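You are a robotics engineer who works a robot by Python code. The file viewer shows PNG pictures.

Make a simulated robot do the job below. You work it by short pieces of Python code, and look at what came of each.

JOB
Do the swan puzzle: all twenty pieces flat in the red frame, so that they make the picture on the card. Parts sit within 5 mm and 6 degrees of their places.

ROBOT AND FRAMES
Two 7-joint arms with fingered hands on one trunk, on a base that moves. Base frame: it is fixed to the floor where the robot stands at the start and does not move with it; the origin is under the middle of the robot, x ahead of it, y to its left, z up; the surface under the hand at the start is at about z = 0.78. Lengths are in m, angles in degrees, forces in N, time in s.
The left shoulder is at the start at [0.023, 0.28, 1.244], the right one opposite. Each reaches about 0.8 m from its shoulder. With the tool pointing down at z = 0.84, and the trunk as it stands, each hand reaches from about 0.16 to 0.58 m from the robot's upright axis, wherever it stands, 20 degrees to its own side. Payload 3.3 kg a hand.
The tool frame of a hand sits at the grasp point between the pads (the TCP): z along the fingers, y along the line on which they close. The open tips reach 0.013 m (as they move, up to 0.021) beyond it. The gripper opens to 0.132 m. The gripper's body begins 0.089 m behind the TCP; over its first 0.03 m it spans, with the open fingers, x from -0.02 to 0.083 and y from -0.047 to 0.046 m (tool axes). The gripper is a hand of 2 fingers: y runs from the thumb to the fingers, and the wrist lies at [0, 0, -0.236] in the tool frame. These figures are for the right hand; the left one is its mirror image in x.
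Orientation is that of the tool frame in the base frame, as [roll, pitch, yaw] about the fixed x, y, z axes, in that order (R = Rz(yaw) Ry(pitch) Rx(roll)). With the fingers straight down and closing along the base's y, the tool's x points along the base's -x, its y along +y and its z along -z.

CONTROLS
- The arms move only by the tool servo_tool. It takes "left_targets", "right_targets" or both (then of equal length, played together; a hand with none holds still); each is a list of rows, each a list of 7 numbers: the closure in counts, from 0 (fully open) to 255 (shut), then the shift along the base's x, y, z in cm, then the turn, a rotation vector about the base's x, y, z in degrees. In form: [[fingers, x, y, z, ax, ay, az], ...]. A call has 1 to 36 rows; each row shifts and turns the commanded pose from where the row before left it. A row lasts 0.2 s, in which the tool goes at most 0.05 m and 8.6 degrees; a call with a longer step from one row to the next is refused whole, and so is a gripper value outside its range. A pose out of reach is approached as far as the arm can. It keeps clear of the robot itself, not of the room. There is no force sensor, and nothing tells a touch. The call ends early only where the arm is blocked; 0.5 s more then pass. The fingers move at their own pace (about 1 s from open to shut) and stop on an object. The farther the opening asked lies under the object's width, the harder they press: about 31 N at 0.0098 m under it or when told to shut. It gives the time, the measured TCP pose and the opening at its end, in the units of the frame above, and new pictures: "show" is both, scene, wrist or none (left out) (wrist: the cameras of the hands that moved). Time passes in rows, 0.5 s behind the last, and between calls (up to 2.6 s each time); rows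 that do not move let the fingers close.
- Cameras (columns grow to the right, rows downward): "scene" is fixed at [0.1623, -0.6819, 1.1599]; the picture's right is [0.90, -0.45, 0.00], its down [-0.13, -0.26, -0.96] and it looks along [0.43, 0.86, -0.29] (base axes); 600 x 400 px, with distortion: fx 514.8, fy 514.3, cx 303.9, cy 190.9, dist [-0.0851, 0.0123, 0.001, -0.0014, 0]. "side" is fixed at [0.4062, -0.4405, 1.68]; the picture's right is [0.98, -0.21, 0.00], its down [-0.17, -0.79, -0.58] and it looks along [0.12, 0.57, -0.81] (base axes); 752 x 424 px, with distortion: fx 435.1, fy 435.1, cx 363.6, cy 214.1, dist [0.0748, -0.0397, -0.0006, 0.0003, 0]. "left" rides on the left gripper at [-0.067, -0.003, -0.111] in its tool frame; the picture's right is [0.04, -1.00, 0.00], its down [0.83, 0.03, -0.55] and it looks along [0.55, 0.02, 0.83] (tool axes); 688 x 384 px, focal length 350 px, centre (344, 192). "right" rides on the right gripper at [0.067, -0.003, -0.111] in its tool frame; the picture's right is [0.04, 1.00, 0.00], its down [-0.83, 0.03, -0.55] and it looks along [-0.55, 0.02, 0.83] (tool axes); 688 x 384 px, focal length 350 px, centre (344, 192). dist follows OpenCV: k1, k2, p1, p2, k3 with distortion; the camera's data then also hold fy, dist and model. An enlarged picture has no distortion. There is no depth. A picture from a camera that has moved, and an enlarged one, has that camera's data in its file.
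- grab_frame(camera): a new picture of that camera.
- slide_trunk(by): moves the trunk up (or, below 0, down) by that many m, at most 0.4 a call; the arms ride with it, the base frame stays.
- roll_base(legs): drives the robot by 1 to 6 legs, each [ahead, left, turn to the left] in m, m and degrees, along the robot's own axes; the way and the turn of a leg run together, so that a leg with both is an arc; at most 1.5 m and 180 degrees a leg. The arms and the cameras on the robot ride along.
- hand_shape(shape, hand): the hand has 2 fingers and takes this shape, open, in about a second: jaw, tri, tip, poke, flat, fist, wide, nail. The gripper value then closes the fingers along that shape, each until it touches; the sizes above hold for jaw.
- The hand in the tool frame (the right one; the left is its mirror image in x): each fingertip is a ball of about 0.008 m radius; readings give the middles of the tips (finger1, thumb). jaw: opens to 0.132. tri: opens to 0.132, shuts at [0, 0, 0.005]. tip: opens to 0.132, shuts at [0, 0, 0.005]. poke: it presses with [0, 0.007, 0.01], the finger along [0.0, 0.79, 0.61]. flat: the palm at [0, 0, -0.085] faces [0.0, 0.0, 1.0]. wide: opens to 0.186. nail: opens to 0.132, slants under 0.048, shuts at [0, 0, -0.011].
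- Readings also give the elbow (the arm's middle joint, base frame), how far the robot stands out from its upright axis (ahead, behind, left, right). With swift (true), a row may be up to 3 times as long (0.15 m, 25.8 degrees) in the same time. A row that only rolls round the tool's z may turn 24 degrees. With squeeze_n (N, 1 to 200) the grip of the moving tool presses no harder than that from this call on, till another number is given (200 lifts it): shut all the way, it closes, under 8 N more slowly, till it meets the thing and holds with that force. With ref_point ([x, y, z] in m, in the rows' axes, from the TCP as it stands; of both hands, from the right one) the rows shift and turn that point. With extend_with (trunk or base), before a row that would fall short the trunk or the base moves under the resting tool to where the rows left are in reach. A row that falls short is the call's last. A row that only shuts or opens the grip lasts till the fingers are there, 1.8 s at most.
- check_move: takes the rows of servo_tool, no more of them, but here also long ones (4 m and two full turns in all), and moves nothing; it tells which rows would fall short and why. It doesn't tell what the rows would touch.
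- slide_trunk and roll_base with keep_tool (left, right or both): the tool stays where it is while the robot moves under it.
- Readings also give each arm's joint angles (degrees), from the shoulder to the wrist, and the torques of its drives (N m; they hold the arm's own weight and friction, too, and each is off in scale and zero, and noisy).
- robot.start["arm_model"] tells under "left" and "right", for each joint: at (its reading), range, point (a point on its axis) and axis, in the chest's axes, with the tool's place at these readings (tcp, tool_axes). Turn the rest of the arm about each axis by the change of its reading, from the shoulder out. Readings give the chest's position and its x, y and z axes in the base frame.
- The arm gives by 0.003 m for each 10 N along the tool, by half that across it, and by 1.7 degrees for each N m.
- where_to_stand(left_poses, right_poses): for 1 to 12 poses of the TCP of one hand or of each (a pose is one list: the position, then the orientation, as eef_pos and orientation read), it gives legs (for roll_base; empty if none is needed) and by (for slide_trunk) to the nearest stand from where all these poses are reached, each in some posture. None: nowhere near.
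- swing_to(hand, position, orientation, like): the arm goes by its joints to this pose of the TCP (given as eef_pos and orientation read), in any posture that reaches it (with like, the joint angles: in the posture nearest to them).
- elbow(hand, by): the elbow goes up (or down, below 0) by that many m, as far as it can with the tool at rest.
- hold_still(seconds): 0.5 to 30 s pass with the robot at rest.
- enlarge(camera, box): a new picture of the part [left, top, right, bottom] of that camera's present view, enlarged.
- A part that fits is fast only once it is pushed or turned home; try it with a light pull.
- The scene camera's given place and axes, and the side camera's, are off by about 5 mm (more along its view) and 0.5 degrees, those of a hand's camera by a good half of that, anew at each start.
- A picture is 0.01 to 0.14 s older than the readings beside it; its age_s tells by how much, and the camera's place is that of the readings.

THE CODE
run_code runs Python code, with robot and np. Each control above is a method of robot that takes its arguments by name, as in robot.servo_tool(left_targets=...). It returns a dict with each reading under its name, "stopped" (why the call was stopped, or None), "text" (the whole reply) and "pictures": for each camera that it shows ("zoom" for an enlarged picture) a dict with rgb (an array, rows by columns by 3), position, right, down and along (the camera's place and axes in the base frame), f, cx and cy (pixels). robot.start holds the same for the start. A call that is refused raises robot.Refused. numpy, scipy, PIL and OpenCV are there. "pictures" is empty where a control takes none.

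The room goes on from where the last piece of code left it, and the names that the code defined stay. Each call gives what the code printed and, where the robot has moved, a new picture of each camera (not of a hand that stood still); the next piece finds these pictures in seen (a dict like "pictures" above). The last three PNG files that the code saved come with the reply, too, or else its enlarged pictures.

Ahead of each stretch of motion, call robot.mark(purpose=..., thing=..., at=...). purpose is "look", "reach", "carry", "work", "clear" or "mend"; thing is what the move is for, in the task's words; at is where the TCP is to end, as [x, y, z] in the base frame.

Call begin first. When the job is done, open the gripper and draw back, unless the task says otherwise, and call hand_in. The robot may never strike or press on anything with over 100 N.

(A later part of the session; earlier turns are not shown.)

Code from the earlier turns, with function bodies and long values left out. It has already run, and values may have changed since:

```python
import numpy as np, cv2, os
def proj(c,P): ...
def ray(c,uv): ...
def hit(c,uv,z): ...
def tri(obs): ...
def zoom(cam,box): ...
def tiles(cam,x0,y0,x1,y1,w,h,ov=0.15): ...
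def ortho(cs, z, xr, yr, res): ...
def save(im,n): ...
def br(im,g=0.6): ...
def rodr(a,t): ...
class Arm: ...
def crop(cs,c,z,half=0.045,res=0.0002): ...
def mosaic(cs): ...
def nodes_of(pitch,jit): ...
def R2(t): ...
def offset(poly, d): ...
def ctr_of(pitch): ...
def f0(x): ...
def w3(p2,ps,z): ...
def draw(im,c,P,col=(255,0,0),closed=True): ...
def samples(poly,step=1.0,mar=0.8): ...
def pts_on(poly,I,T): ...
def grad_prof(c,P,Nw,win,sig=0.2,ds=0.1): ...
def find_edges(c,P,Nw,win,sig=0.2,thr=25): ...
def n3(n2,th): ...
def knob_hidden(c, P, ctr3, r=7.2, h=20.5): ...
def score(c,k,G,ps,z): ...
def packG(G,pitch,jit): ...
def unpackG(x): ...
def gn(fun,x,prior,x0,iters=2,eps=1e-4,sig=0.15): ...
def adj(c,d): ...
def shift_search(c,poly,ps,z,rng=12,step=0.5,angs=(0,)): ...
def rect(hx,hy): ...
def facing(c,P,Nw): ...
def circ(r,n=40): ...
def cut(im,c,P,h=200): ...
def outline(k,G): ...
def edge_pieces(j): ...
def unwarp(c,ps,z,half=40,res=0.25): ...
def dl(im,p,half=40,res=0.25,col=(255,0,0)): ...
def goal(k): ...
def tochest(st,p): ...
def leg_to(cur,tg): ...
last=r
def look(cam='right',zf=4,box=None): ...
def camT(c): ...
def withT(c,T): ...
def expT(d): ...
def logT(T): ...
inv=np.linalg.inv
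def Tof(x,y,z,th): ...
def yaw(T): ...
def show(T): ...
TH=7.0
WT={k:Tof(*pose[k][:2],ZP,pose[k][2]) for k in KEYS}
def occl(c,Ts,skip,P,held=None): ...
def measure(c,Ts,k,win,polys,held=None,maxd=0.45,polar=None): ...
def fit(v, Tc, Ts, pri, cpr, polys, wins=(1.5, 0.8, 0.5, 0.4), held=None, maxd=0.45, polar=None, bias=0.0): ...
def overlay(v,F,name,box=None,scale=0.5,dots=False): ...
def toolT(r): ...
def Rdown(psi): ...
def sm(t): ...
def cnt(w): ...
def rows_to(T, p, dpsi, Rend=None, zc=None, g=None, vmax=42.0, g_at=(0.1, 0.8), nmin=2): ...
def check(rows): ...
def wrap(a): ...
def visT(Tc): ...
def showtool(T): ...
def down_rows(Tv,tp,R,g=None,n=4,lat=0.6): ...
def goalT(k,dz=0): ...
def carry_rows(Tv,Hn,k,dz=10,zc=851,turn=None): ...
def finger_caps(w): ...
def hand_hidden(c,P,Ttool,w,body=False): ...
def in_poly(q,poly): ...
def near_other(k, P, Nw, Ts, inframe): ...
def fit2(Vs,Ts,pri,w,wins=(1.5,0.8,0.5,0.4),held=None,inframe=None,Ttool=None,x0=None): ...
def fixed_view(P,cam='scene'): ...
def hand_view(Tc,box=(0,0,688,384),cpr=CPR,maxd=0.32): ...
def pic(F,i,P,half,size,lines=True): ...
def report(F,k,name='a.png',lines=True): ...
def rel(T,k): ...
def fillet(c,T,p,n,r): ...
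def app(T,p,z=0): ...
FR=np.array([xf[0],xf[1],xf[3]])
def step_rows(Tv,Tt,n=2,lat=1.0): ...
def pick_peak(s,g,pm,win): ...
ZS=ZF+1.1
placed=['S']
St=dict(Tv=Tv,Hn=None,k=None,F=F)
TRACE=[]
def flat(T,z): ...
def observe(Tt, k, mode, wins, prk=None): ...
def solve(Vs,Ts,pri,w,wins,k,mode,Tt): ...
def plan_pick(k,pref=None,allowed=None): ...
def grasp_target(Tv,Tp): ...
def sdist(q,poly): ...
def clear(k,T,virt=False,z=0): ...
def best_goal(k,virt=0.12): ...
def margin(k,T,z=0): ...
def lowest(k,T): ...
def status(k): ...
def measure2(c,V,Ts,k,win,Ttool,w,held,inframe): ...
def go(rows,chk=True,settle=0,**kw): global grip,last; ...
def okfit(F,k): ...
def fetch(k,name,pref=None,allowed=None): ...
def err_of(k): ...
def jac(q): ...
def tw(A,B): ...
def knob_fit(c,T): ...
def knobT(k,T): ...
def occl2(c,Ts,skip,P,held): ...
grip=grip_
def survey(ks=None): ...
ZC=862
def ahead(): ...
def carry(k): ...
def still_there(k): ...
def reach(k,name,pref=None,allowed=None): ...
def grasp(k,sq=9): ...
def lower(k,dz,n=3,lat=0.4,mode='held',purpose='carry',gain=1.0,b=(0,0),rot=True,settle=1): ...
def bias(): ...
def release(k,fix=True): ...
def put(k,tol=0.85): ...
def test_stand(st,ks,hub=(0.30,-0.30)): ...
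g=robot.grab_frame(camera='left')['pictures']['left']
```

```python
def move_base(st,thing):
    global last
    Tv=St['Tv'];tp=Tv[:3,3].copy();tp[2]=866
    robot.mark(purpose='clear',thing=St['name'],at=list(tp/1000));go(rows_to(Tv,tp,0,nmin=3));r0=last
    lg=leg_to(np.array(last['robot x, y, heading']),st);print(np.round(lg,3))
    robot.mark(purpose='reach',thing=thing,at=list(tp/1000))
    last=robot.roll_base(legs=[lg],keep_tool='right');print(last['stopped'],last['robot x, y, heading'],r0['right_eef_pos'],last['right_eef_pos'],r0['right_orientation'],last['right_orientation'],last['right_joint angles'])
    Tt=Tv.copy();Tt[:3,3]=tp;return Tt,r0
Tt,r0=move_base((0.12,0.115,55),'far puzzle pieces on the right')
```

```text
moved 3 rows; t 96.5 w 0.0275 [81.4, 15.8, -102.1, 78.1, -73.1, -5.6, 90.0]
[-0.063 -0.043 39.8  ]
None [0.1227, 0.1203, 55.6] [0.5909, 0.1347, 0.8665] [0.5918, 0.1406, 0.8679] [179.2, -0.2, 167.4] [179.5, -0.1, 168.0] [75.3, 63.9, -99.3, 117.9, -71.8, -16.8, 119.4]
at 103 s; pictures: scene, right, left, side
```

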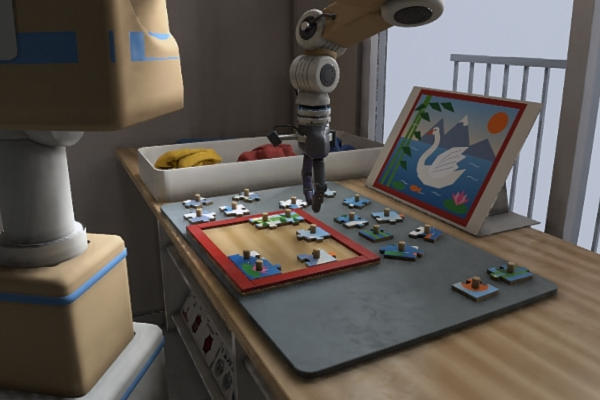

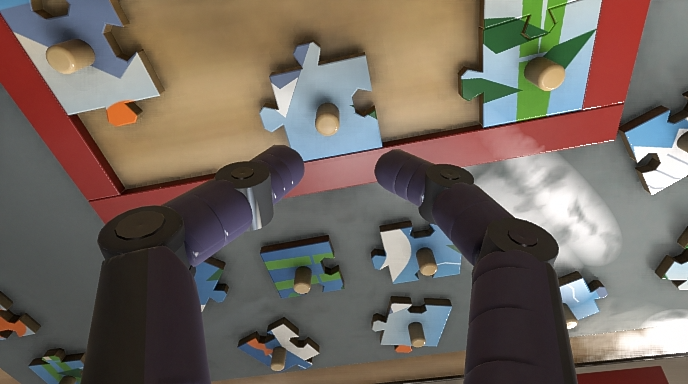

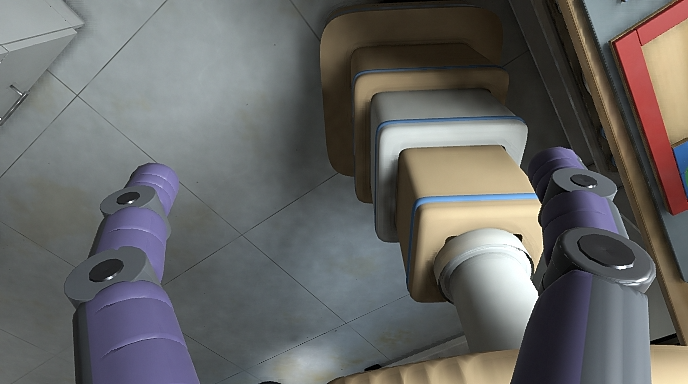

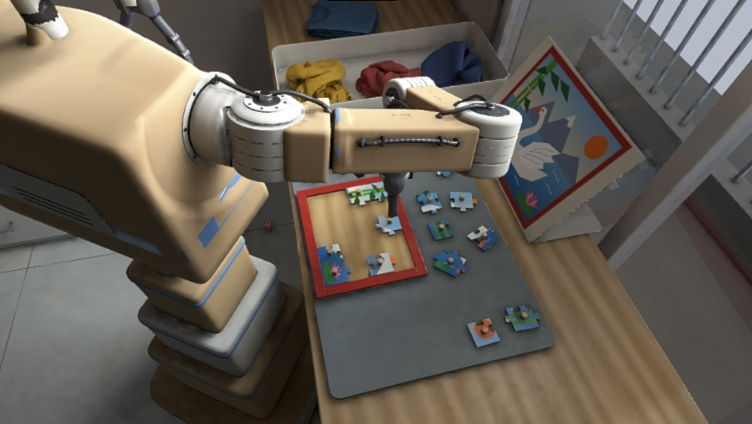

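```python
def relocate(Tt,r0,k):
    T=Tt.copy();T[:3,3]+=(np.array(last['right_eef_pos'])-r0['right_eef_pos'])*1000;T[:3,:3]=toolT(last)[:3,:3]
    St['Tp']=WT[k];F=observe(T,k,'set',(3.5,2.5,1.5,0.8,0.5,0.4));print(rel(F['Ts'][k],k),showtool(St['Tv']),showtool(toolT(last)));return F
F=relocate(Tt,r0,'Q')
def carry(k):
    Tv=St['Tv'];piv=expT(np.r_[0,0,4.5,0,0,0]);St['Hn']=expT(np.r_[0,0,-0.25,0,0,0])@piv@expT(np.r_[0,0,0,np.radians(1.2),0,0])@inv(piv)@St['Hn']
    Tt=best_goal(k)@Tof(0,0,TH+5,0)@inv(St['Hn']);d=wrap(np.degrees(yaw(Tt)-yaw(Tv)));d=St['turn']+wrap(d-St['turn'])
    for zc in (ZC,852):
        rows=rows_to(Tv,Tt[:3,3],d,Tt[:3,:3],zc=zc)
        if check(rows)[0]:break
    robot.mark(purpose='carry',thing=St['name'],at=list(Tt[:3,3]/1000));go(rows,settle=2)
    F=observe(Tt,k,'held',(3.5,2.5,1.5,0.8,0.5,0.4));status(k);return F
if okfit(F,'Q'): print(fetch('I','sun corner piece',pref=-40) and put('I'))
```

```text
[Q set] err [ 0.07 -1.31 -1.23 -0.08 -0.12 -0.04] | fi:151/182 fo:176/178 C:125/127 D:31/31 F:151/151 G:204/204 J:125/126 P:55/63 R:192/192 T:198/217 Q:216/217 || fi:69/212 fo:198/201 F:193/207 G:18/19 J:191/210 P:92/129 R:139/142 T:157/220 Q:213/218
[-0.04  0.1  -0.06 -0.13  0.06 -0.06] [592.97 138.78 866.17 167.92  -0.11   0.47] [591.8  140.6  867.9  168.     0.01   0.51]
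I pick yaw 218 d 50.0 turn 87
  moved 14 rows; t 106.1 w 0.0293 [59.8, 102.9, -111.1, 90.0, -38.7, 6.7, 6.4]
  [I mat] err [-0.91 -0.79 -2.37  0.12 -0.27  0.04] | fo:4/31 E:142/154 H:92/93 I:181/181
   piece [ 0.07  0.02  0.   -0.01 -0.    0.  ]
  moved 5 rows; t 108.4 w 0.009 [58.8, 99.9, -114.7, 87.8, -34.0, 6.8, 7.9]
  [I held] err [ 0.04 -0.66  1.2  -0.03  0.03 -0.25] | E:120/130 H:111/111 I:137/138 || E:72/76 I:141/142
   in hand change [ 0.98  1.14 -1.06  2.43  0.08  0.43]
   bias [0.31 0.37 0.  ] grasp moved it [1.71 1.14 0.73 2.4  0.09 0.18] knob in tool [-0.56 -1.54  4.97]
  moved 19 rows; t 112.3 w 0.0086 [59.4, 82.6, -97.3, 122.7, -58.8, -22.1, -33.3]
  [I held] err [ 0.76  1.15  1.57 -0.12 -0.18  0.13] | fi:154/171 fo:107/252 F:151/152 G:126/129 H:18/23 Q:102/104 R:78/78 S:90/90 I:134/136 || fi:110/168 fo:201/202 F:92/96 G:177/189 H:89/89 Q:188/195 R:192/210 T:63/71 I:169/176
   updated {'S': array([-0.29, -0.37, -0.16])}
   in hand change [-0.31 -0.12 -0.38  1.31 -0.33  0.73]
   at [ 0.82  1.24 13.21  1.15 -0.2   0.91] goal [ 0.34  0.14 -0.05] margins {'rim': -0.38, 'R': 0.22} underside 5.7
  moved 4 rows; t 113.3 w 0.0086 [58.2, 82.5, -97.9, 122.8, -56.9, -23.7, -32.9]
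  [I held] err [-0.78 -0.61 -0.16  0.14 -0.28  0.03] | fi:111/188 fo:103/242 F:145/147 G:121/123 H:39/44 Q:104/106 R:81/81 S:92/92 I:132/136 || fi:110/153 fo:195/196 F:87/91 G:178/190 H:88/89 Q:176/182 R:160/202 T:62/70 I:156/166
   in hand change [ 0.01 -0.03  0.1   0.05 -0.14  0.09]
   at [-0.59 -0.54  8.14  0.15 -0.09  0.37] goal [ 0.35  0.14 -0.06] margins {'rim': 0.22, 'R': -0.8} underside 0.9
  moved 3 rows; t 114.0 w 0.0086 [58.1, 82.5, -97.8, 122.4, -56.7, -23.5, -33.2]
  [I held] err [ 0.64 -0.35  0.03 -0.01 -0.04  0.03] | fi:109/154 fo:101/241 F:145/147 G:122/124 H:46/49 Q:106/108 R:82/82 S:92/92 I:132/136 || fi:115/154 fo:196/197 F:80/86 G:179/189 H:89/89 Q:179/186 R:189/204 T:64/70 I:159/166
   in hand change [ 0.01  0.01 -0.04  0.01  0.13 -0.07]
   at [ 0.64 -0.45  7.5   0.15  0.06  0.33] goal [ 0.33  0.14 -0.05] margins {'rim': 0.16, 'R': -0.11} underside 0.3
  moved 5 rows; t 115.1 w 0.0086 [57.1, 81.6, -98.3, 121.2, -55.2, -24.1, -33.9]
  [I in] err [-0.62 -0.06 -0.53 -0.01 -0.04 -0.03] | fi:149/184 fo:92/228 F:127/128 G:111/111 H:41/49 Q:113/114 R:114/115 S:93/93 I:137/137 || fi:90/129 fo:176/186 F:64/68 G:181/191 H:89/89 Q:166/172 R:200/224 T:33/41 I:114/165
   updated {'R': array([ 0.37,  0.32, -0.24])}
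   in hand change [-0.02 -0.18  0.31  0.06  0.01 -0.91]
   at [-0.25 -0.24  0.28  0.2   0.05 -0.53] goal [ 0.27  0.04 -0.05] margins {'rim': 0.51, 'R': -0.05} underside -7.0
  moved 1 rows; t 115.5 w 0.0086 [57.2, 81.5, -98.2, 121.2, -55.4, -24.0, -33.8]
  moved 1 rows; t 116.5 w 0.0286 [57.2, 81.5, -98.2, 121.3, -55.4, -24.0, -33.8]
  [I set] err [-0.05  0.62  0.54  0.02  0.03  0.03] | fi:139/179 fo:83/219 F:129/130 G:112/112 H:39/44 Q:128/130 R:144/144 S:86/86 I:121/157 || fi:94/154 fo:176/187 F:75/79 G:181/191 H:89/89 Q:149/154 R:181/205 T:33/41 I:70/142
   at [ 0.3  -0.74 -0.01  0.41  0.03  0.01] goal [ 0.24  0.05 -0.05] margins {'rim': -0.08, 'R': -0.22} underside -7.0
placed ['S', 'O', 'R', 'T', 'P', 'Q', 'I']
True
at 117 s; pictures: scene, right, side, a.png
```

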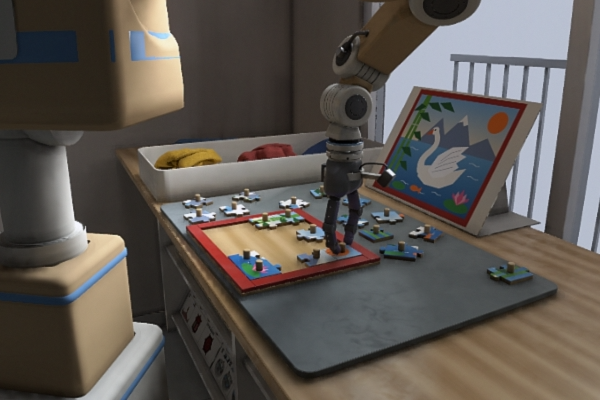

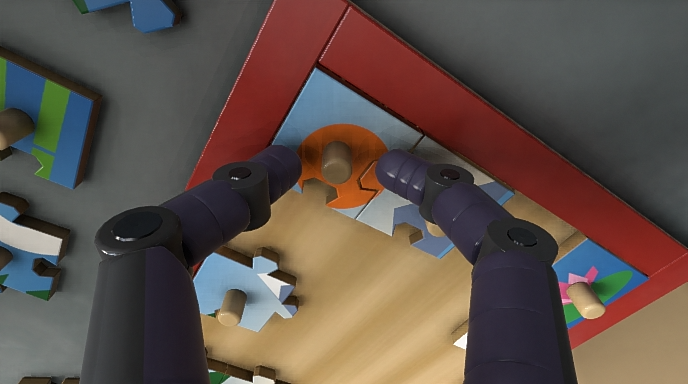

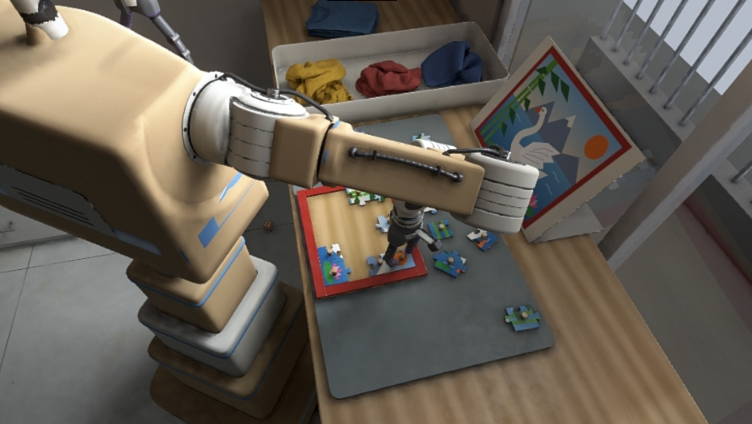

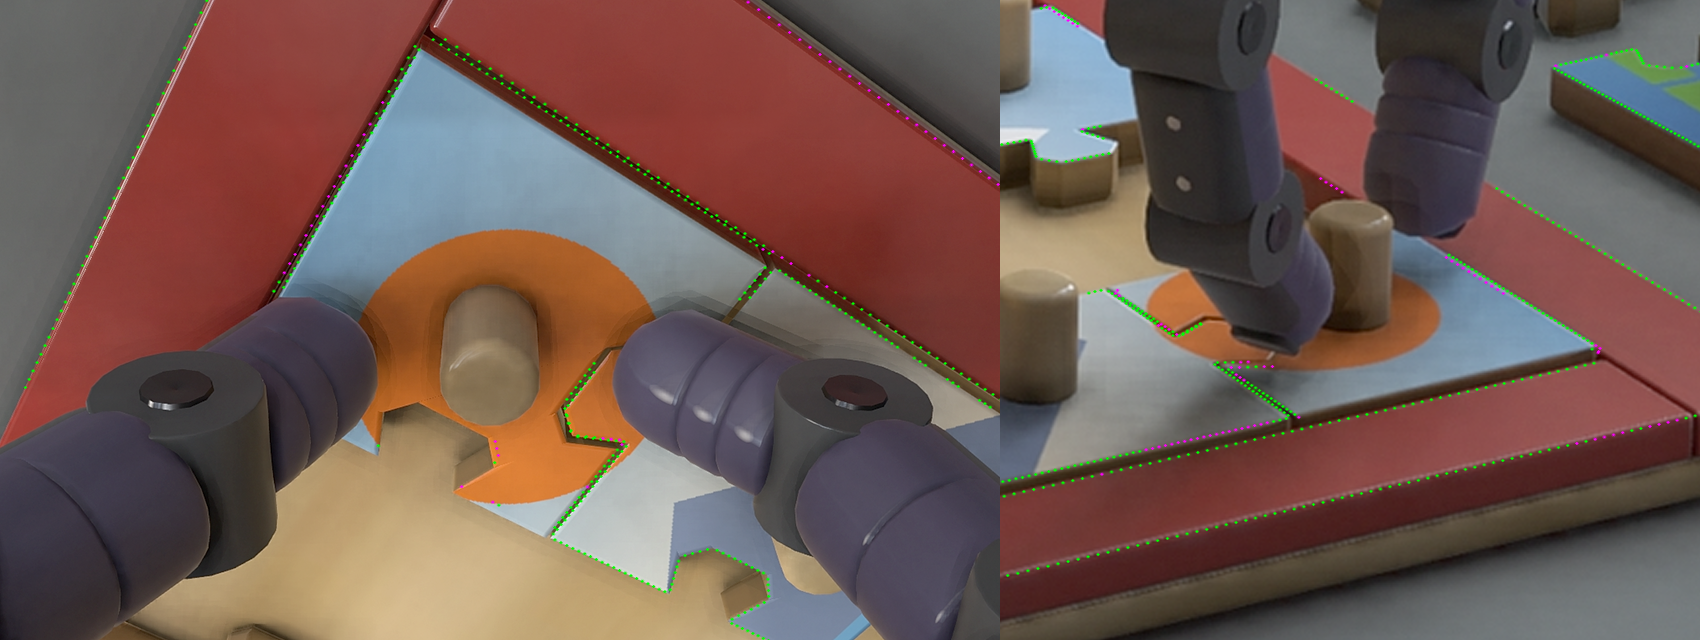

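```python
def multistart(F,k,w,inf,held=None):
    Vs=[{**V,'Tc':Tc,'cpr':np.zeros(6)} for V,Tc in zip(F['Vs'],F['Tcs'])];best=None
    for dx,dy in [(0,0),(.6,0),(-.6,0),(0,.6),(0,-.6),(.6,.6),(-.6,.6),(.6,-.6),(-.6,-.6)]:
        Ts=dict(F['Ts']);Ts[k]=Ts[k]@Tof(dx,dy,0,0)
        try: f=fit2(Vs,Ts,{k:np.r_[1,1,0,0,0,.02]},w,wins=(0.6,0.45,0.4),inframe=inf,held=held)
        except ValueError: continue
        s=sum(q.get(k,(0,))[0] for q in f['q'])
        if best is None or s>best[0]+2: best=(s,f['Ts'][k])
    return best[1]
_solve=solve
def solve(Vs,Ts,pri,w,wins,k,mode,Tt):
    held=k if mode in('held','in') else None;inf=placed+([k] if mode in('in','set') and k not in placed else [])
    F=fit2(Vs,Ts,pri,w,wins=wins[:-2],held=held,inframe=inf)
    Ts2=dict(Ts);Ts2[k]=F['Ts'][k] if held else Ts[k];Vs[0]['Tc']=F['Tc'];w2=(0.8,)+tuple(wins[-2:])
    if mode=='set':
        F['Ts']=dict(Ts);Ts2[k]=multistart(F,k,w,inf);w2=(0.5,0.45,0.4)
    F=fit2(Vs,Ts2,pri,w,wins=w2,held=held,inframe=inf);F.update(pri=pri,w=w,mode=mode,k=k,Tt=Tt)
    Tv=visT(F['Tc']);St.update(Tv=Tv,F=F,Tp=F['Ts'][k],k=k)
    qq=lambda q:' '.join('%s:%d/%d'%(a,b[0],b[1]) for a,b in q.items() if a==k or b[0]<0.8*b[1])
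    pc=[b for a,b in F['q'][0].items() if len(a)==1];good=sum(b[0] for b in pc)/sum(b[1] for b in pc);F['good']=good
    print('  [%s %s] err'%(k,mode),(showtool(Tv)-showtool(Tt)).round(2),'good %.2f |'%good,' || '.join(qq(q) for q in F['q']))
    mv={}
    for j in placed:
        q=F['q'][0].get(j,(0,1))
        if j in F['sd'] and j!=k and good>0.8 and F['sd'][j][:2].max()<0.12 and q[0]>0.85*q[1] and np.linalg.norm(WT[j][:2,3]-Tv[:2,3])<130:
            d=inv(WT[j])@F['Ts'][j]
            if np.linalg.norm(d[:2,3])>0.2 or abs(yaw(d))>0.005: mv[j]=rel(F['Ts'][j],j)[[0,1,3]].tolist()
            WT[j]=flat(F['Ts'][j],ZS)
    if mv: print('   updated',mv)
    if held:
        Hn=inv(Tv)@F['Ts'][k];print('   in hand change',show(inv(St['Hn'])@Hn));St['Hn']=Hn
    TRACE.append(dict(k=k,mode=mode,Tv=Tv,Tt=Tt,q=last['right_joint angles'],t=last['time_s']))
    return F
F=St['F'];Ts=dict(WT);Ts['I']=goalT('I');F=solve(F['Vs'],Ts,F['pri'],F['w'],(0.8,0.5,0.4),'I','set',F['Tt']);WT['I']=flat(F['Ts']['I'],ZS);status('I');report(F,'I','b.png')
if okfit(F,'I'): print(fetch('E','lower bamboo piece of the left edge',pref=90) and put('E'))
```

```text
[I set] err [-0.05  0.62  0.55  0.02  0.03  0.03] good 0.99 | fi:138/179 fo:84/219 I:155/156 || fi:96/154 I:122/138
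   at [ 0.28  0.81 -0.01  0.48  0.02 -0.02] goal [ 0.24  0.05 -0.05] margins {'rim': 0.34, 'R': 0.33} underside -7.0
E pick yaw -8 d 50.0 turn -177
  moved 17 rows; t 120.0 w 0.0285 [48.6, 86.8, -92.7, 56.9, -49.4, 20.7, -138.3]
  [E mat] err [ 1.96 -1.18 -0.02 -0.06 -0.37  0.23] good 0.99 | E:188/190
   piece [-0.01  0.    0.   -0.01 -0.    0.  ]
  moved 5 rows; t 122.3 w 0.0082 [45.1, 84.3, -94.0, 55.7, -44.1, 21.3, -135.4]
  [E held] err [-0.26 -0.35 -0.42  0.02 -0.02 -0.12] good 1.00 | E:159/160 || E:155/170
   in hand change [-0.76 -0.25 -0.25 -0.37 -0.17 -0.02]
   bias [-0.13  0.43  0.  ] grasp moved it [-0.49  0.14 -0.07 -0.34 -0.06 -0.04] knob in tool [ 0.53 -0.29  4.15]
  moved 30 rows; t 129.1 w 0.0082 [79.1, 33.1, -111.5, 112.9, -66.3, -20.1, 137.5]
  [E held] err [-1.3   0.14 -0.12 -0.04 -0.54 -0.16] good 0.94 | fi:55/129 fo:89/120 E:158/160 || fi:39/129 fo:93/121 P:134/176 T:63/115 E:193/228
   in hand change [-0.46 -0.25 -0.1  -2.06 -1.77  0.03]
   at [-2.08  0.18 11.78 -1.81 -1.92  0.58] goal [-0.24  0.24  0.22] margins {'rim': 0.04, 'P': -1.61} underside 3.7
  moved 4 rows; t 130.0 w 0.0082 [78.4, 34.5, -111.9, 114.3, -64.5, -23.0, 134.4]
  [E held] err [-0.19  0.65  0.6   0.1  -0.12  0.07] good 0.94 | fi:70/126 fo:80/110 E:156/160 || fi:35/135 fo:90/125 P:129/167 T:59/115 E:196/223
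   in hand change [ 0.12  0.01 -0.35 -0.09 -0.11 -0.12]
   at [-0.7   0.7   8.45  0.22 -0.04  0.01] goal [-0.27  0.24  0.2 ] margins {'rim': 0.04, 'P': 0.47} underside 1.4
  moved 5 rows; t 131.1 w 0.0082 [77.2, 34.4, -112.2, 113.1, -63.4, -23.7, 133.2]
  [E in] err [-0.09 -0.41  0.37 -0.04  0.03 -0.01] good 0.93 | fi:78/125 fo:58/89 E:155/160 || fi:37/165 fo:114/151 P:158/236 T:60/115 E:143/223
   in hand change [-0.12  0.    0.27 -0.04 -0.24  0.24]
   at [-0.6  -0.06  1.13  0.15 -0.3   0.22] goal [-0.28  0.23  0.2 ] margins {'rim': 0.84, 'P': 0.18} underside -6.1
  moved 1 rows; t 131.8 w 0.0082 [77.2, 34.3, -112.2, 112.8, -63.4, -23.6, 133.1]
  moved 1 rows; t 132.9 w 0.0274 [77.1, 34.4, -112.2, 112.8, -63.3, -23.7, 132.9]
  [E set] err [ 0.13  0.7   0.19 -0.02 -0.01  0.03] good 0.95 | fi:87/141 fo:68/97 E:172/173 || fi:27/180 fo:109/147 P:147/223 T:60/115 E:175/208
   at [-0.39  0.66 -0.06  0.22  0.02  0.15] goal [-0.27  0.24  0.19] margins {'rim': 0.08, 'P': 0.6} underside -7.2
placed ['S', 'O', 'R', 'T', 'P', 'Q', 'I', 'E']
True
at 133 s; pictures: scene, right, side, b.png, a.png
```

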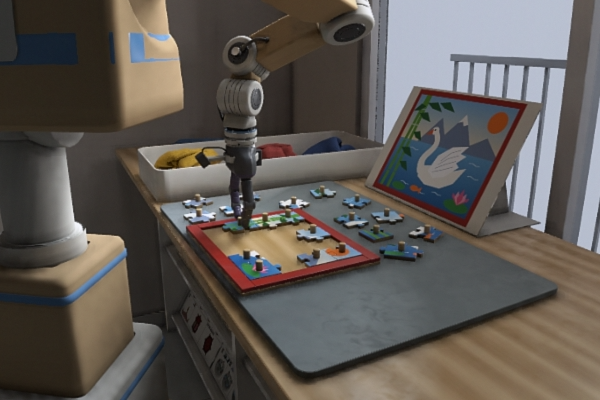

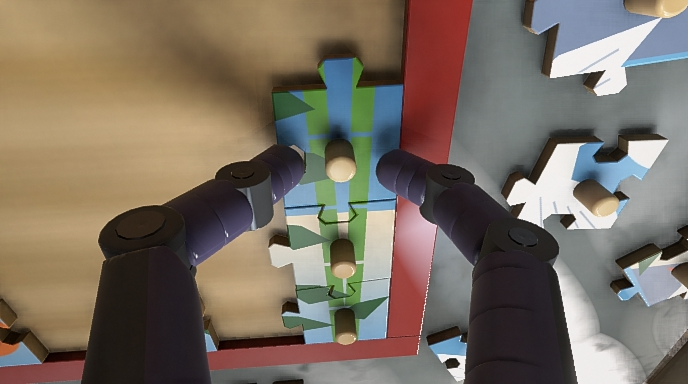

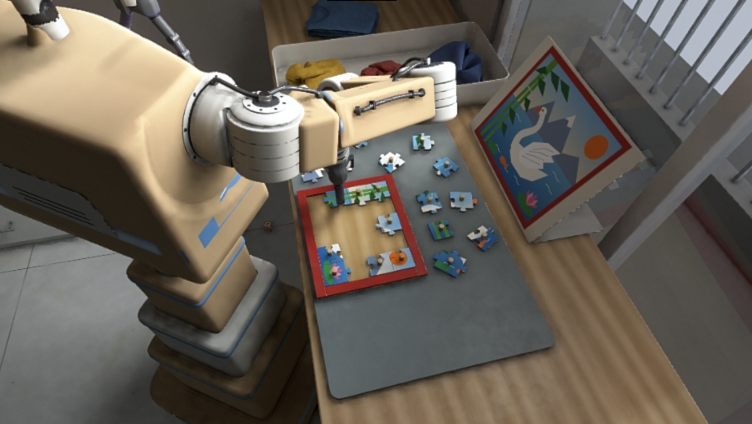

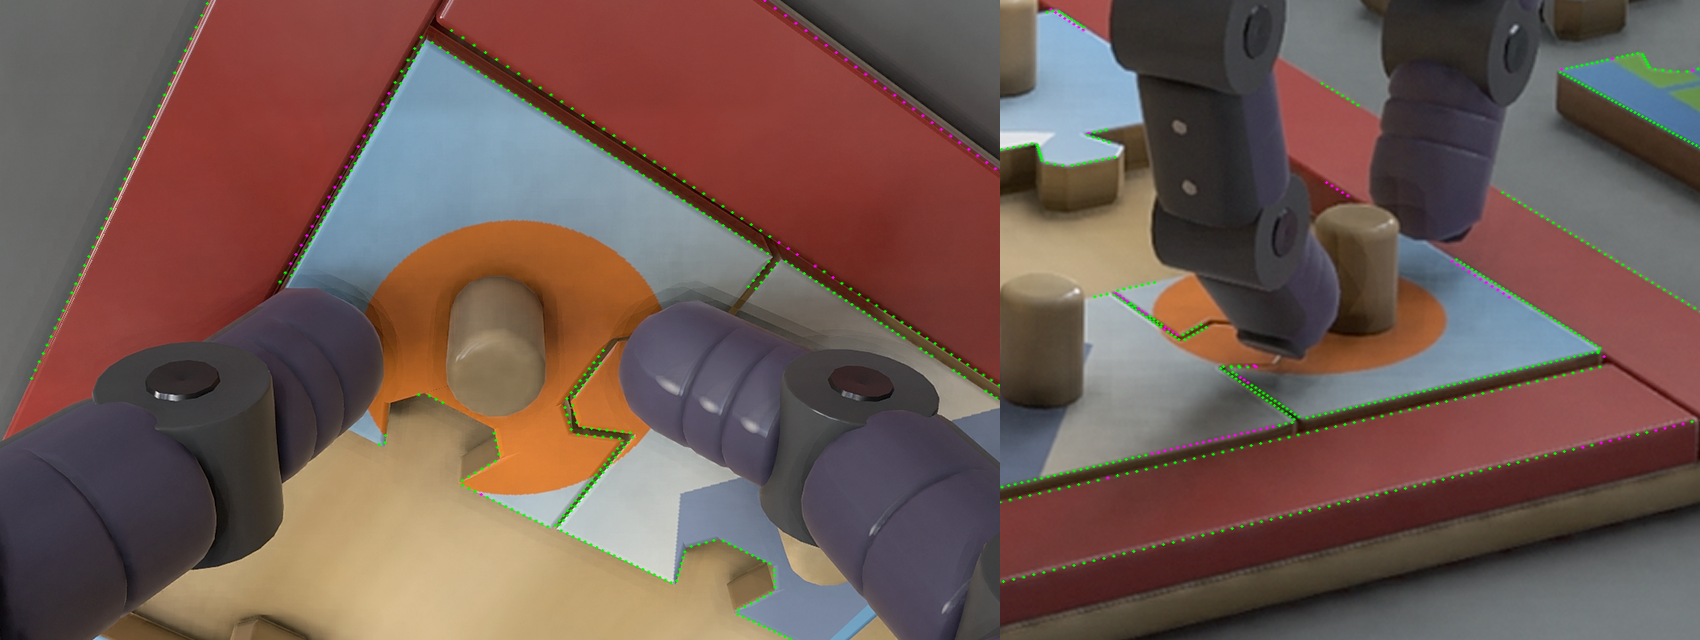

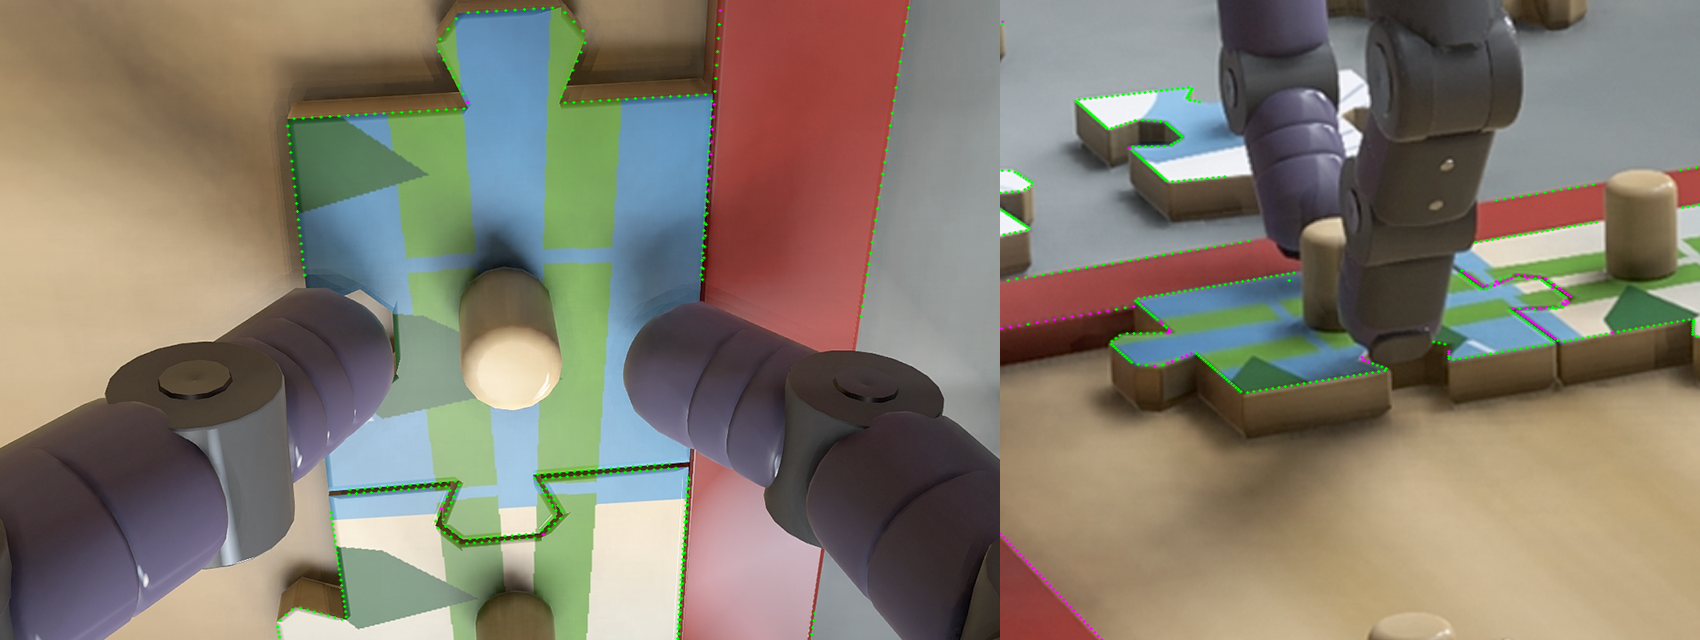

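```python
def release(k,fix=True):
    Tv=St['Tv'];d=best_goal(k)[:3,3]-St['Tp'][:3,3];dz=min(0,d[2]+0.15);d[2]=0;d*=0.35 if np.linalg.norm(d)>0.7 else 0
    d[2]=dz if dz<-0.5 else 0
    if d.any():
        robot.mark(purpose='carry',thing=St['name'],at=list((Tv[:3,3]+d)/1000));go([[255,*map(float,d/10),0,0,0]],chk=False)
    robot.mark(purpose='clear',thing=St['name'],at=list((Tv[:3,3]+d)/1000));go([[cnt(27),0,0,0,0,0,0]],chk=False)
    St['Tp']=Tof(*d,0)@St['Tp'];F=observe(Tof(*d,0)@Tv,k,'set',(1.5,1.0,0.7,0.5,0.4));status(k)
    WT[k]=flat(F['Ts'][k],ZS)
    if k not in placed: placed.append(k)
    return F
def put(k,tol=0.85):
    for it in range(3):
        e=err_of(k)
        if it and e[0]<tol and e[1]<0.6 and e[2]<0.9: break
        if it==2: report(St['F'],k);print('STOP: not in line');return False
        F=lower(k,TH+(1.2 if it==0 else 0.5),n=3 if it==0 else 2,lat=0.5,settle=1,gain=0.95 if it==0 else 0.6,b=bias()*0.5 if it==0 else (0,0),rot=it==0 or e[1]>0.4 or e[2]>0.7)
        if not okfit(F,k): report(F,k);print('STOP: fit');return False
    e=err_of(k);F=lower(k,0.25,n=4,lat=0.25,mode='in',rot=e[1]>0.3 or e[2]>0.5,gain=0.75);r_=rel(St['Tp'],k)
    if not(okfit(F,k) and r_[2]<1.3 and np.abs(r_[4:]).max()<1.5): report(F,k);print('STOP: not down');return False
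    F=release(k);report(F,k);print('placed',placed);return True
fetch('G','bottom left corner piece') and put('G')
```

```text
G pick yaw 258 d 80.0 turn -91
  moved 18 rows; t 137.2 w 0.0276 [87.6, 68.7, -122.6, 93.4, -54.4, -3.3, 2.2]
  [G mat] err [-0.17 -0.91  0.09 -0.11  0.18  0.03] good 0.99 | fi:41/75 B:5/11 G:155/158
   piece [-0.15  0.11  0.   -0.   -0.    0.  ]
  moved 5 rows; t 139.6 w 0.0096 [83.4, 66.4, -122.9, 90.0, -50.4, -2.9, 1.6]
  [G held] err [-0.53 -0.62 -0.86  0.02 -0.04 -0.05] good 0.99 | fo:24/52 G:112/114 || fi:29/90 G:125/132
   in hand change [ 0.66 -0.62  1.24 -1.19 -0.17 -0.4 ]
   bias [0.2  0.38 0.  ] grasp moved it [ 0.05 -0.05  0.97 -1.17 -0.14 -0.36] knob in tool [-0.94 -0.38  2.67]
  moved 19 rows; t 144.1 w 0.0074 [77.0, 24.0, -112.2, 115.7, -69.0, -24.3, 157.7]
  [G held] err [-0.12  0.77  0.27  0.1   0.08  0.1 ] good 0.98 | fi:138/181 fo:94/158 G:112/113 || fi:27/124 fo:110/152 P:66/111 G:148/201
   in hand change [ 0.15  0.44 -0.38 -0.39  0.23  0.1 ]
   at [-0.19  1.47 11.89 -0.07  0.32  0.01] goal [-0.24  0.18  0.2 ] margins {'rim': -0.7, 'E': -0.15} underside 4.8
  moved 4 rows; t 145.0 w 0.0074 [76.5, 24.1, -112.4, 115.3, -68.6, -24.7, 157.1]
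  [G held] err [ 0.33  0.27  0.16 -0.29  0.    0.29] good 0.98 | fi:132/176 fo:97/156 G:112/113 || fi:50/133 fo:125/162 P:69/111 G:188/201
   in hand change [ 0.07 -0.01 -0.12 -0.    0.06 -0.06]
   at [ 0.07  0.5   8.23 -0.09  0.36 -0.06] goal [-0.25  0.18  0.2 ] margins {'rim': 0.26, 'E': 0.19} underside 1.1
  moved 5 rows; t 146.3 w 0.0073 [75.3, 24.0, -112.7, 113.8, -67.6, -25.5, 155.6]
  [G in] err [ 0.11  0.45  0.22  0.01 -0.02  0.02] good 0.99 | fi:119/166 fo:100/149 G:114/114 || fi:88/146 fo:149/188 E:182/239 P:69/111 G:182/201
   in hand change [-0.03 -0.06  0.07  0.07 -0.09 -0.02]
   at [-0.1   0.66  0.54 -0.01  0.29 -0.06] goal [-0.22  0.19  0.19] margins {'rim': 0.17, 'E': 0.46} underside -6.6
  moved 1 rows; t 147.5 w 0.0271 [75.3, 24.0, -112.7, 113.8, -67.6, -25.5, 155.7]
  [G set] err [0.03 0.   0.08 0.   0.01 0.  ] good 0.99 | fi:119/193 fo:97/146 G:134/135 || fi:89/163 E:158/239 P:75/111 G:169/187
   at [-0.04  0.35  0.07 -0.05  0.01 -0.09] goal [-0.2   0.19  0.2 ] margins {'rim': 0.46, 'E': 0.44} underside -7.0
placed ['S', 'O', 'R', 'T', 'P', 'Q', 'I', 'E', 'G']
at 148 s; pictures: scene, right, side, a.png
```

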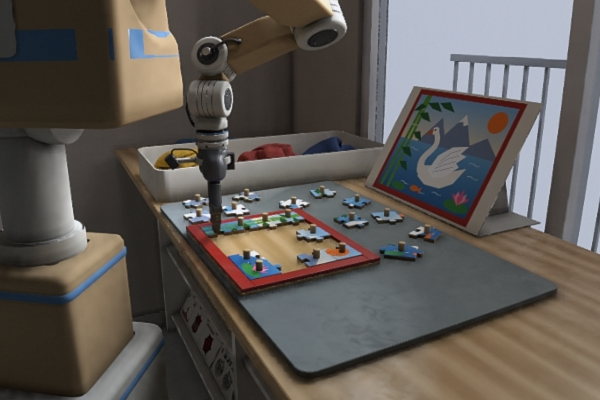

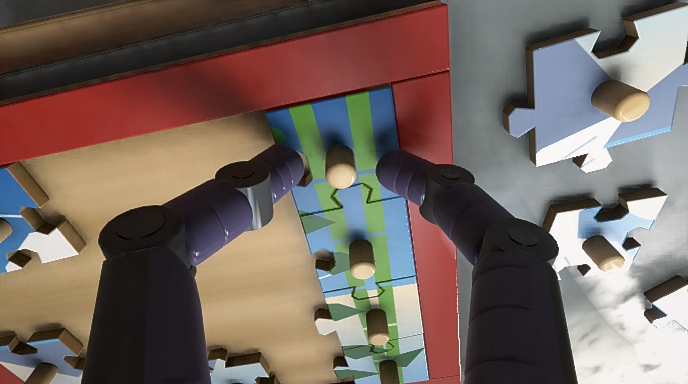

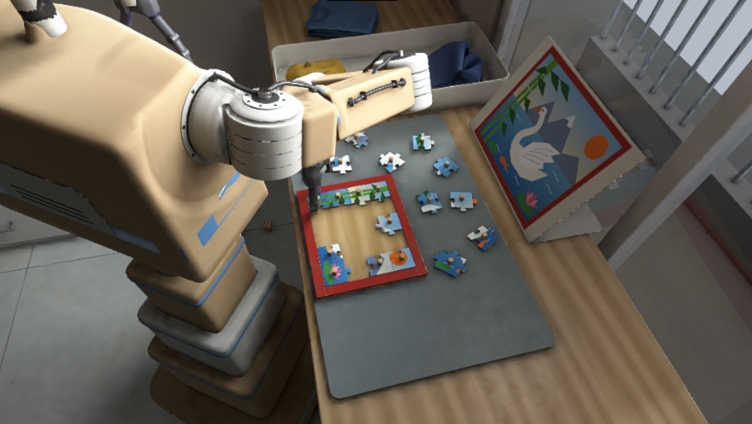

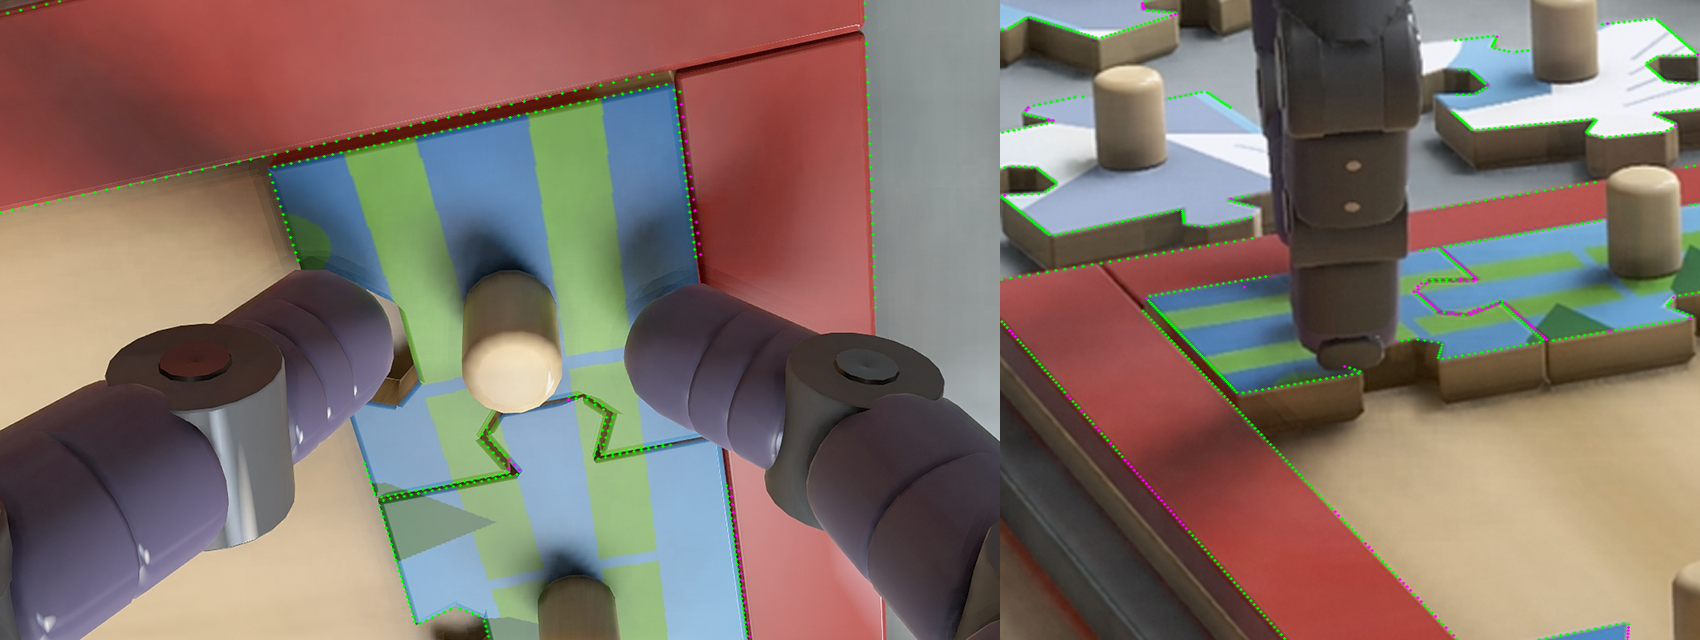

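```python
def fpost(p):
    a=tochest(np.array(last['robot x, y, heading']),p)-[.02,-.28];return 0.85*np.degrees(np.arctan2(a[1],a[0]))+280-120*np.linalg.norm(a)
def plan_pick(k,pref=None,allowed=None):
    Tv=St['Tv'];ps=np.degrees(yaw(Tv));turn=wrap(np.degrees(FR[2]-yaw(WT[k])));j7=last['right_joint angles'][6];a=Tv[:3,3];b=WT[k][:3,3];g=goalT(k)[:3,3]
    jb=j7+fpost(b)-fpost(a);jg=j7+fpost(g)-fpost(a);c=[]
    for tn in ([turn] if abs(turn)<160 else [turn,turn-np.sign(turn)*360]):
        for d in np.arange(-220,221,10.):
            if allowed and not allowed(ps+d):continue
            cost=0.25*abs(d)+max(0,abs(d)-60)+2*max(0,abs(jb-d)-125)+2*max(0,abs(jg-d-tn)-125)+abs(tn)
            if pref is not None: cost+=0.4*abs(jg-d-tn-pref)
            c.append((cost,d,tn))
    for cost,d,tn in sorted(c)[:25]:
        W=[(np.r_[a[:2],856],0),(np.r_[b[:2],850],d),(np.r_[b[:2],815],0),(np.r_[b[:2],815],-12*np.sign(tn)),(np.r_[b[:2],858],12*np.sign(tn)),(np.r_[(b+g)[:2]/2,858],tn/2),(np.r_[g[:2],858],tn/2),(np.r_[g[:2],820],0),(np.r_[g[:2],820],15*np.sign(tn))]
        rows=[];p=a
        for w_,t_ in W:
            n_=2 if abs(t_)>150 else 1;rows+=[[grip,*map(float,(w_-p)/10/n_),0,0,float(t_/n_)]]*n_;p=w_
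        if check(rows)[0]: print('   wrist',round(jb-d),round(jg-d-tn));return d,tn
    raise RuntimeError('no yaw: '+check(rows)[1])
fetch('H','lily pad piece of the bottom edge') and put('H')
```

```text
wrist 5 124
H pick yaw 248 d 80.0 turn -46
  moved 19 rows; t 152.0 w 0.0271 [83.1, 85.8, -118.7, 100.9, -54.5, -7.2, 1.2]
  [H mat] err [-0.4  -0.74 -0.38 -0.15  0.15 -0.21] good 0.99 | fo:15/69 H:177/178
   piece [ 0.   -0.01  0.    0.13 -0.    0.  ]
  moved 5 rows; t 154.2 w 0.0083 [79.5, 83.3, -120.2, 98.0, -48.9, -6.7, 0.5]
  [H held] err [-0.16 -0.24  0.64  0.27  0.08  0.04] good 1.00 | fi:55/85 fo:28/72 H:169/169 || fi:11/25 H:185/189
   in hand change [ 0.38 -0.21 -0.76 -2.11 -0.07 -0.03]
   bias [0.23 0.36 0.  ] grasp moved it [ 0.12 -0.25  0.47 -1.84 -0.11 -0.11] knob in tool [-0.5  -0.32  4.66]
  moved 18 rows; t 158.0 w 0.0082 [77.8, 29.7, -116.9, 127.3, -68.2, -29.5, 126.3]
  [H held] err [-0.77  0.52 -0.14  0.31  0.12 -0.11] good 0.96 | fi:111/189 fo:86/161 H:159/169 || fi:55/164 fo:142/191 P:115/158 H:181/201
   in hand change [-0.08  0.44 -0.06 -2.34 -0.43  0.13]
   at [-0.84  1.05 11.8  -2.03 -0.54  0.  ] goal [-0.06  0.09  0.04] margins {'rim': -0.93, 'E': 1.11, 'G': -0.32} underside 4.4
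  moved 4 rows; t 159.0 w 0.0082 [77.2, 30.3, -117.2, 127.2, -67.5, -30.9, 123.6]
  [H held] err [ 0.82  0.13  0.37 -0.3   0.17  0.04] good 0.94 | fi:127/182 fo:89/159 H:151/169 || fi:60/170 fo:139/193 P:114/160 S:9/14 H:186/199
   in hand change [-0.07 -0.01  0.22 -0.04 -0.04  0.12]
   at [ 0.56  0.16  8.79 -0.31 -0.01 -0.05] goal [-0.06  0.11  0.02] margins {'rim': 1.25, 'E': 1.14, 'G': -0.1} underside 1.8
  moved 5 rows; t 160.5 w 0.0082 [76.3, 30.0, -118.9, 125.2, -65.0, -31.9, 121.4]
  [H in] err [ 0.3  -0.08 -0.03 -0.33  0.08  0.01] good 0.98 | fi:123/172 fo:68/136 H:163/169 || fi:125/175 E:102/143 P:107/154 S:43/57 H:181/199
   in hand change [ 0.02  0.01 -0.14 -0.03 -0.11 -0.13]
   at [ 0.43  0.03  0.07 -0.33 -0.11 -0.2 ] goal [-0.05  0.11  0.02] margins {'rim': 1.11, 'E': 1.31, 'G': -0.04} underside -7.1
  moved 1 rows; t 161.5 w 0.0279 [76.3, 30.0, -118.9, 125.2, -64.9, -31.9, 121.4]
  [H set] err [ 0.26 -0.17 -0.22 -0.01 -0.02 -0.02] good 0.96 | fi:132/172 fo:77/143 H:176/182 || fi:119/179 E:91/141 P:102/148 S:45/59 T:21/30 H:178/183
   at [ 0.75 -0.38 -0.05 -0.26 -0.16 -0.03] goal [-0.05  0.11  0.02] margins {'rim': 1.46, 'E': 1.71, 'G': -0.46} underside -7.2
placed ['S', 'O', 'R', 'T', 'P', 'Q', 'I', 'E', 'G', 'H']
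at 162 s; pictures: scene, right, side, a.png
```

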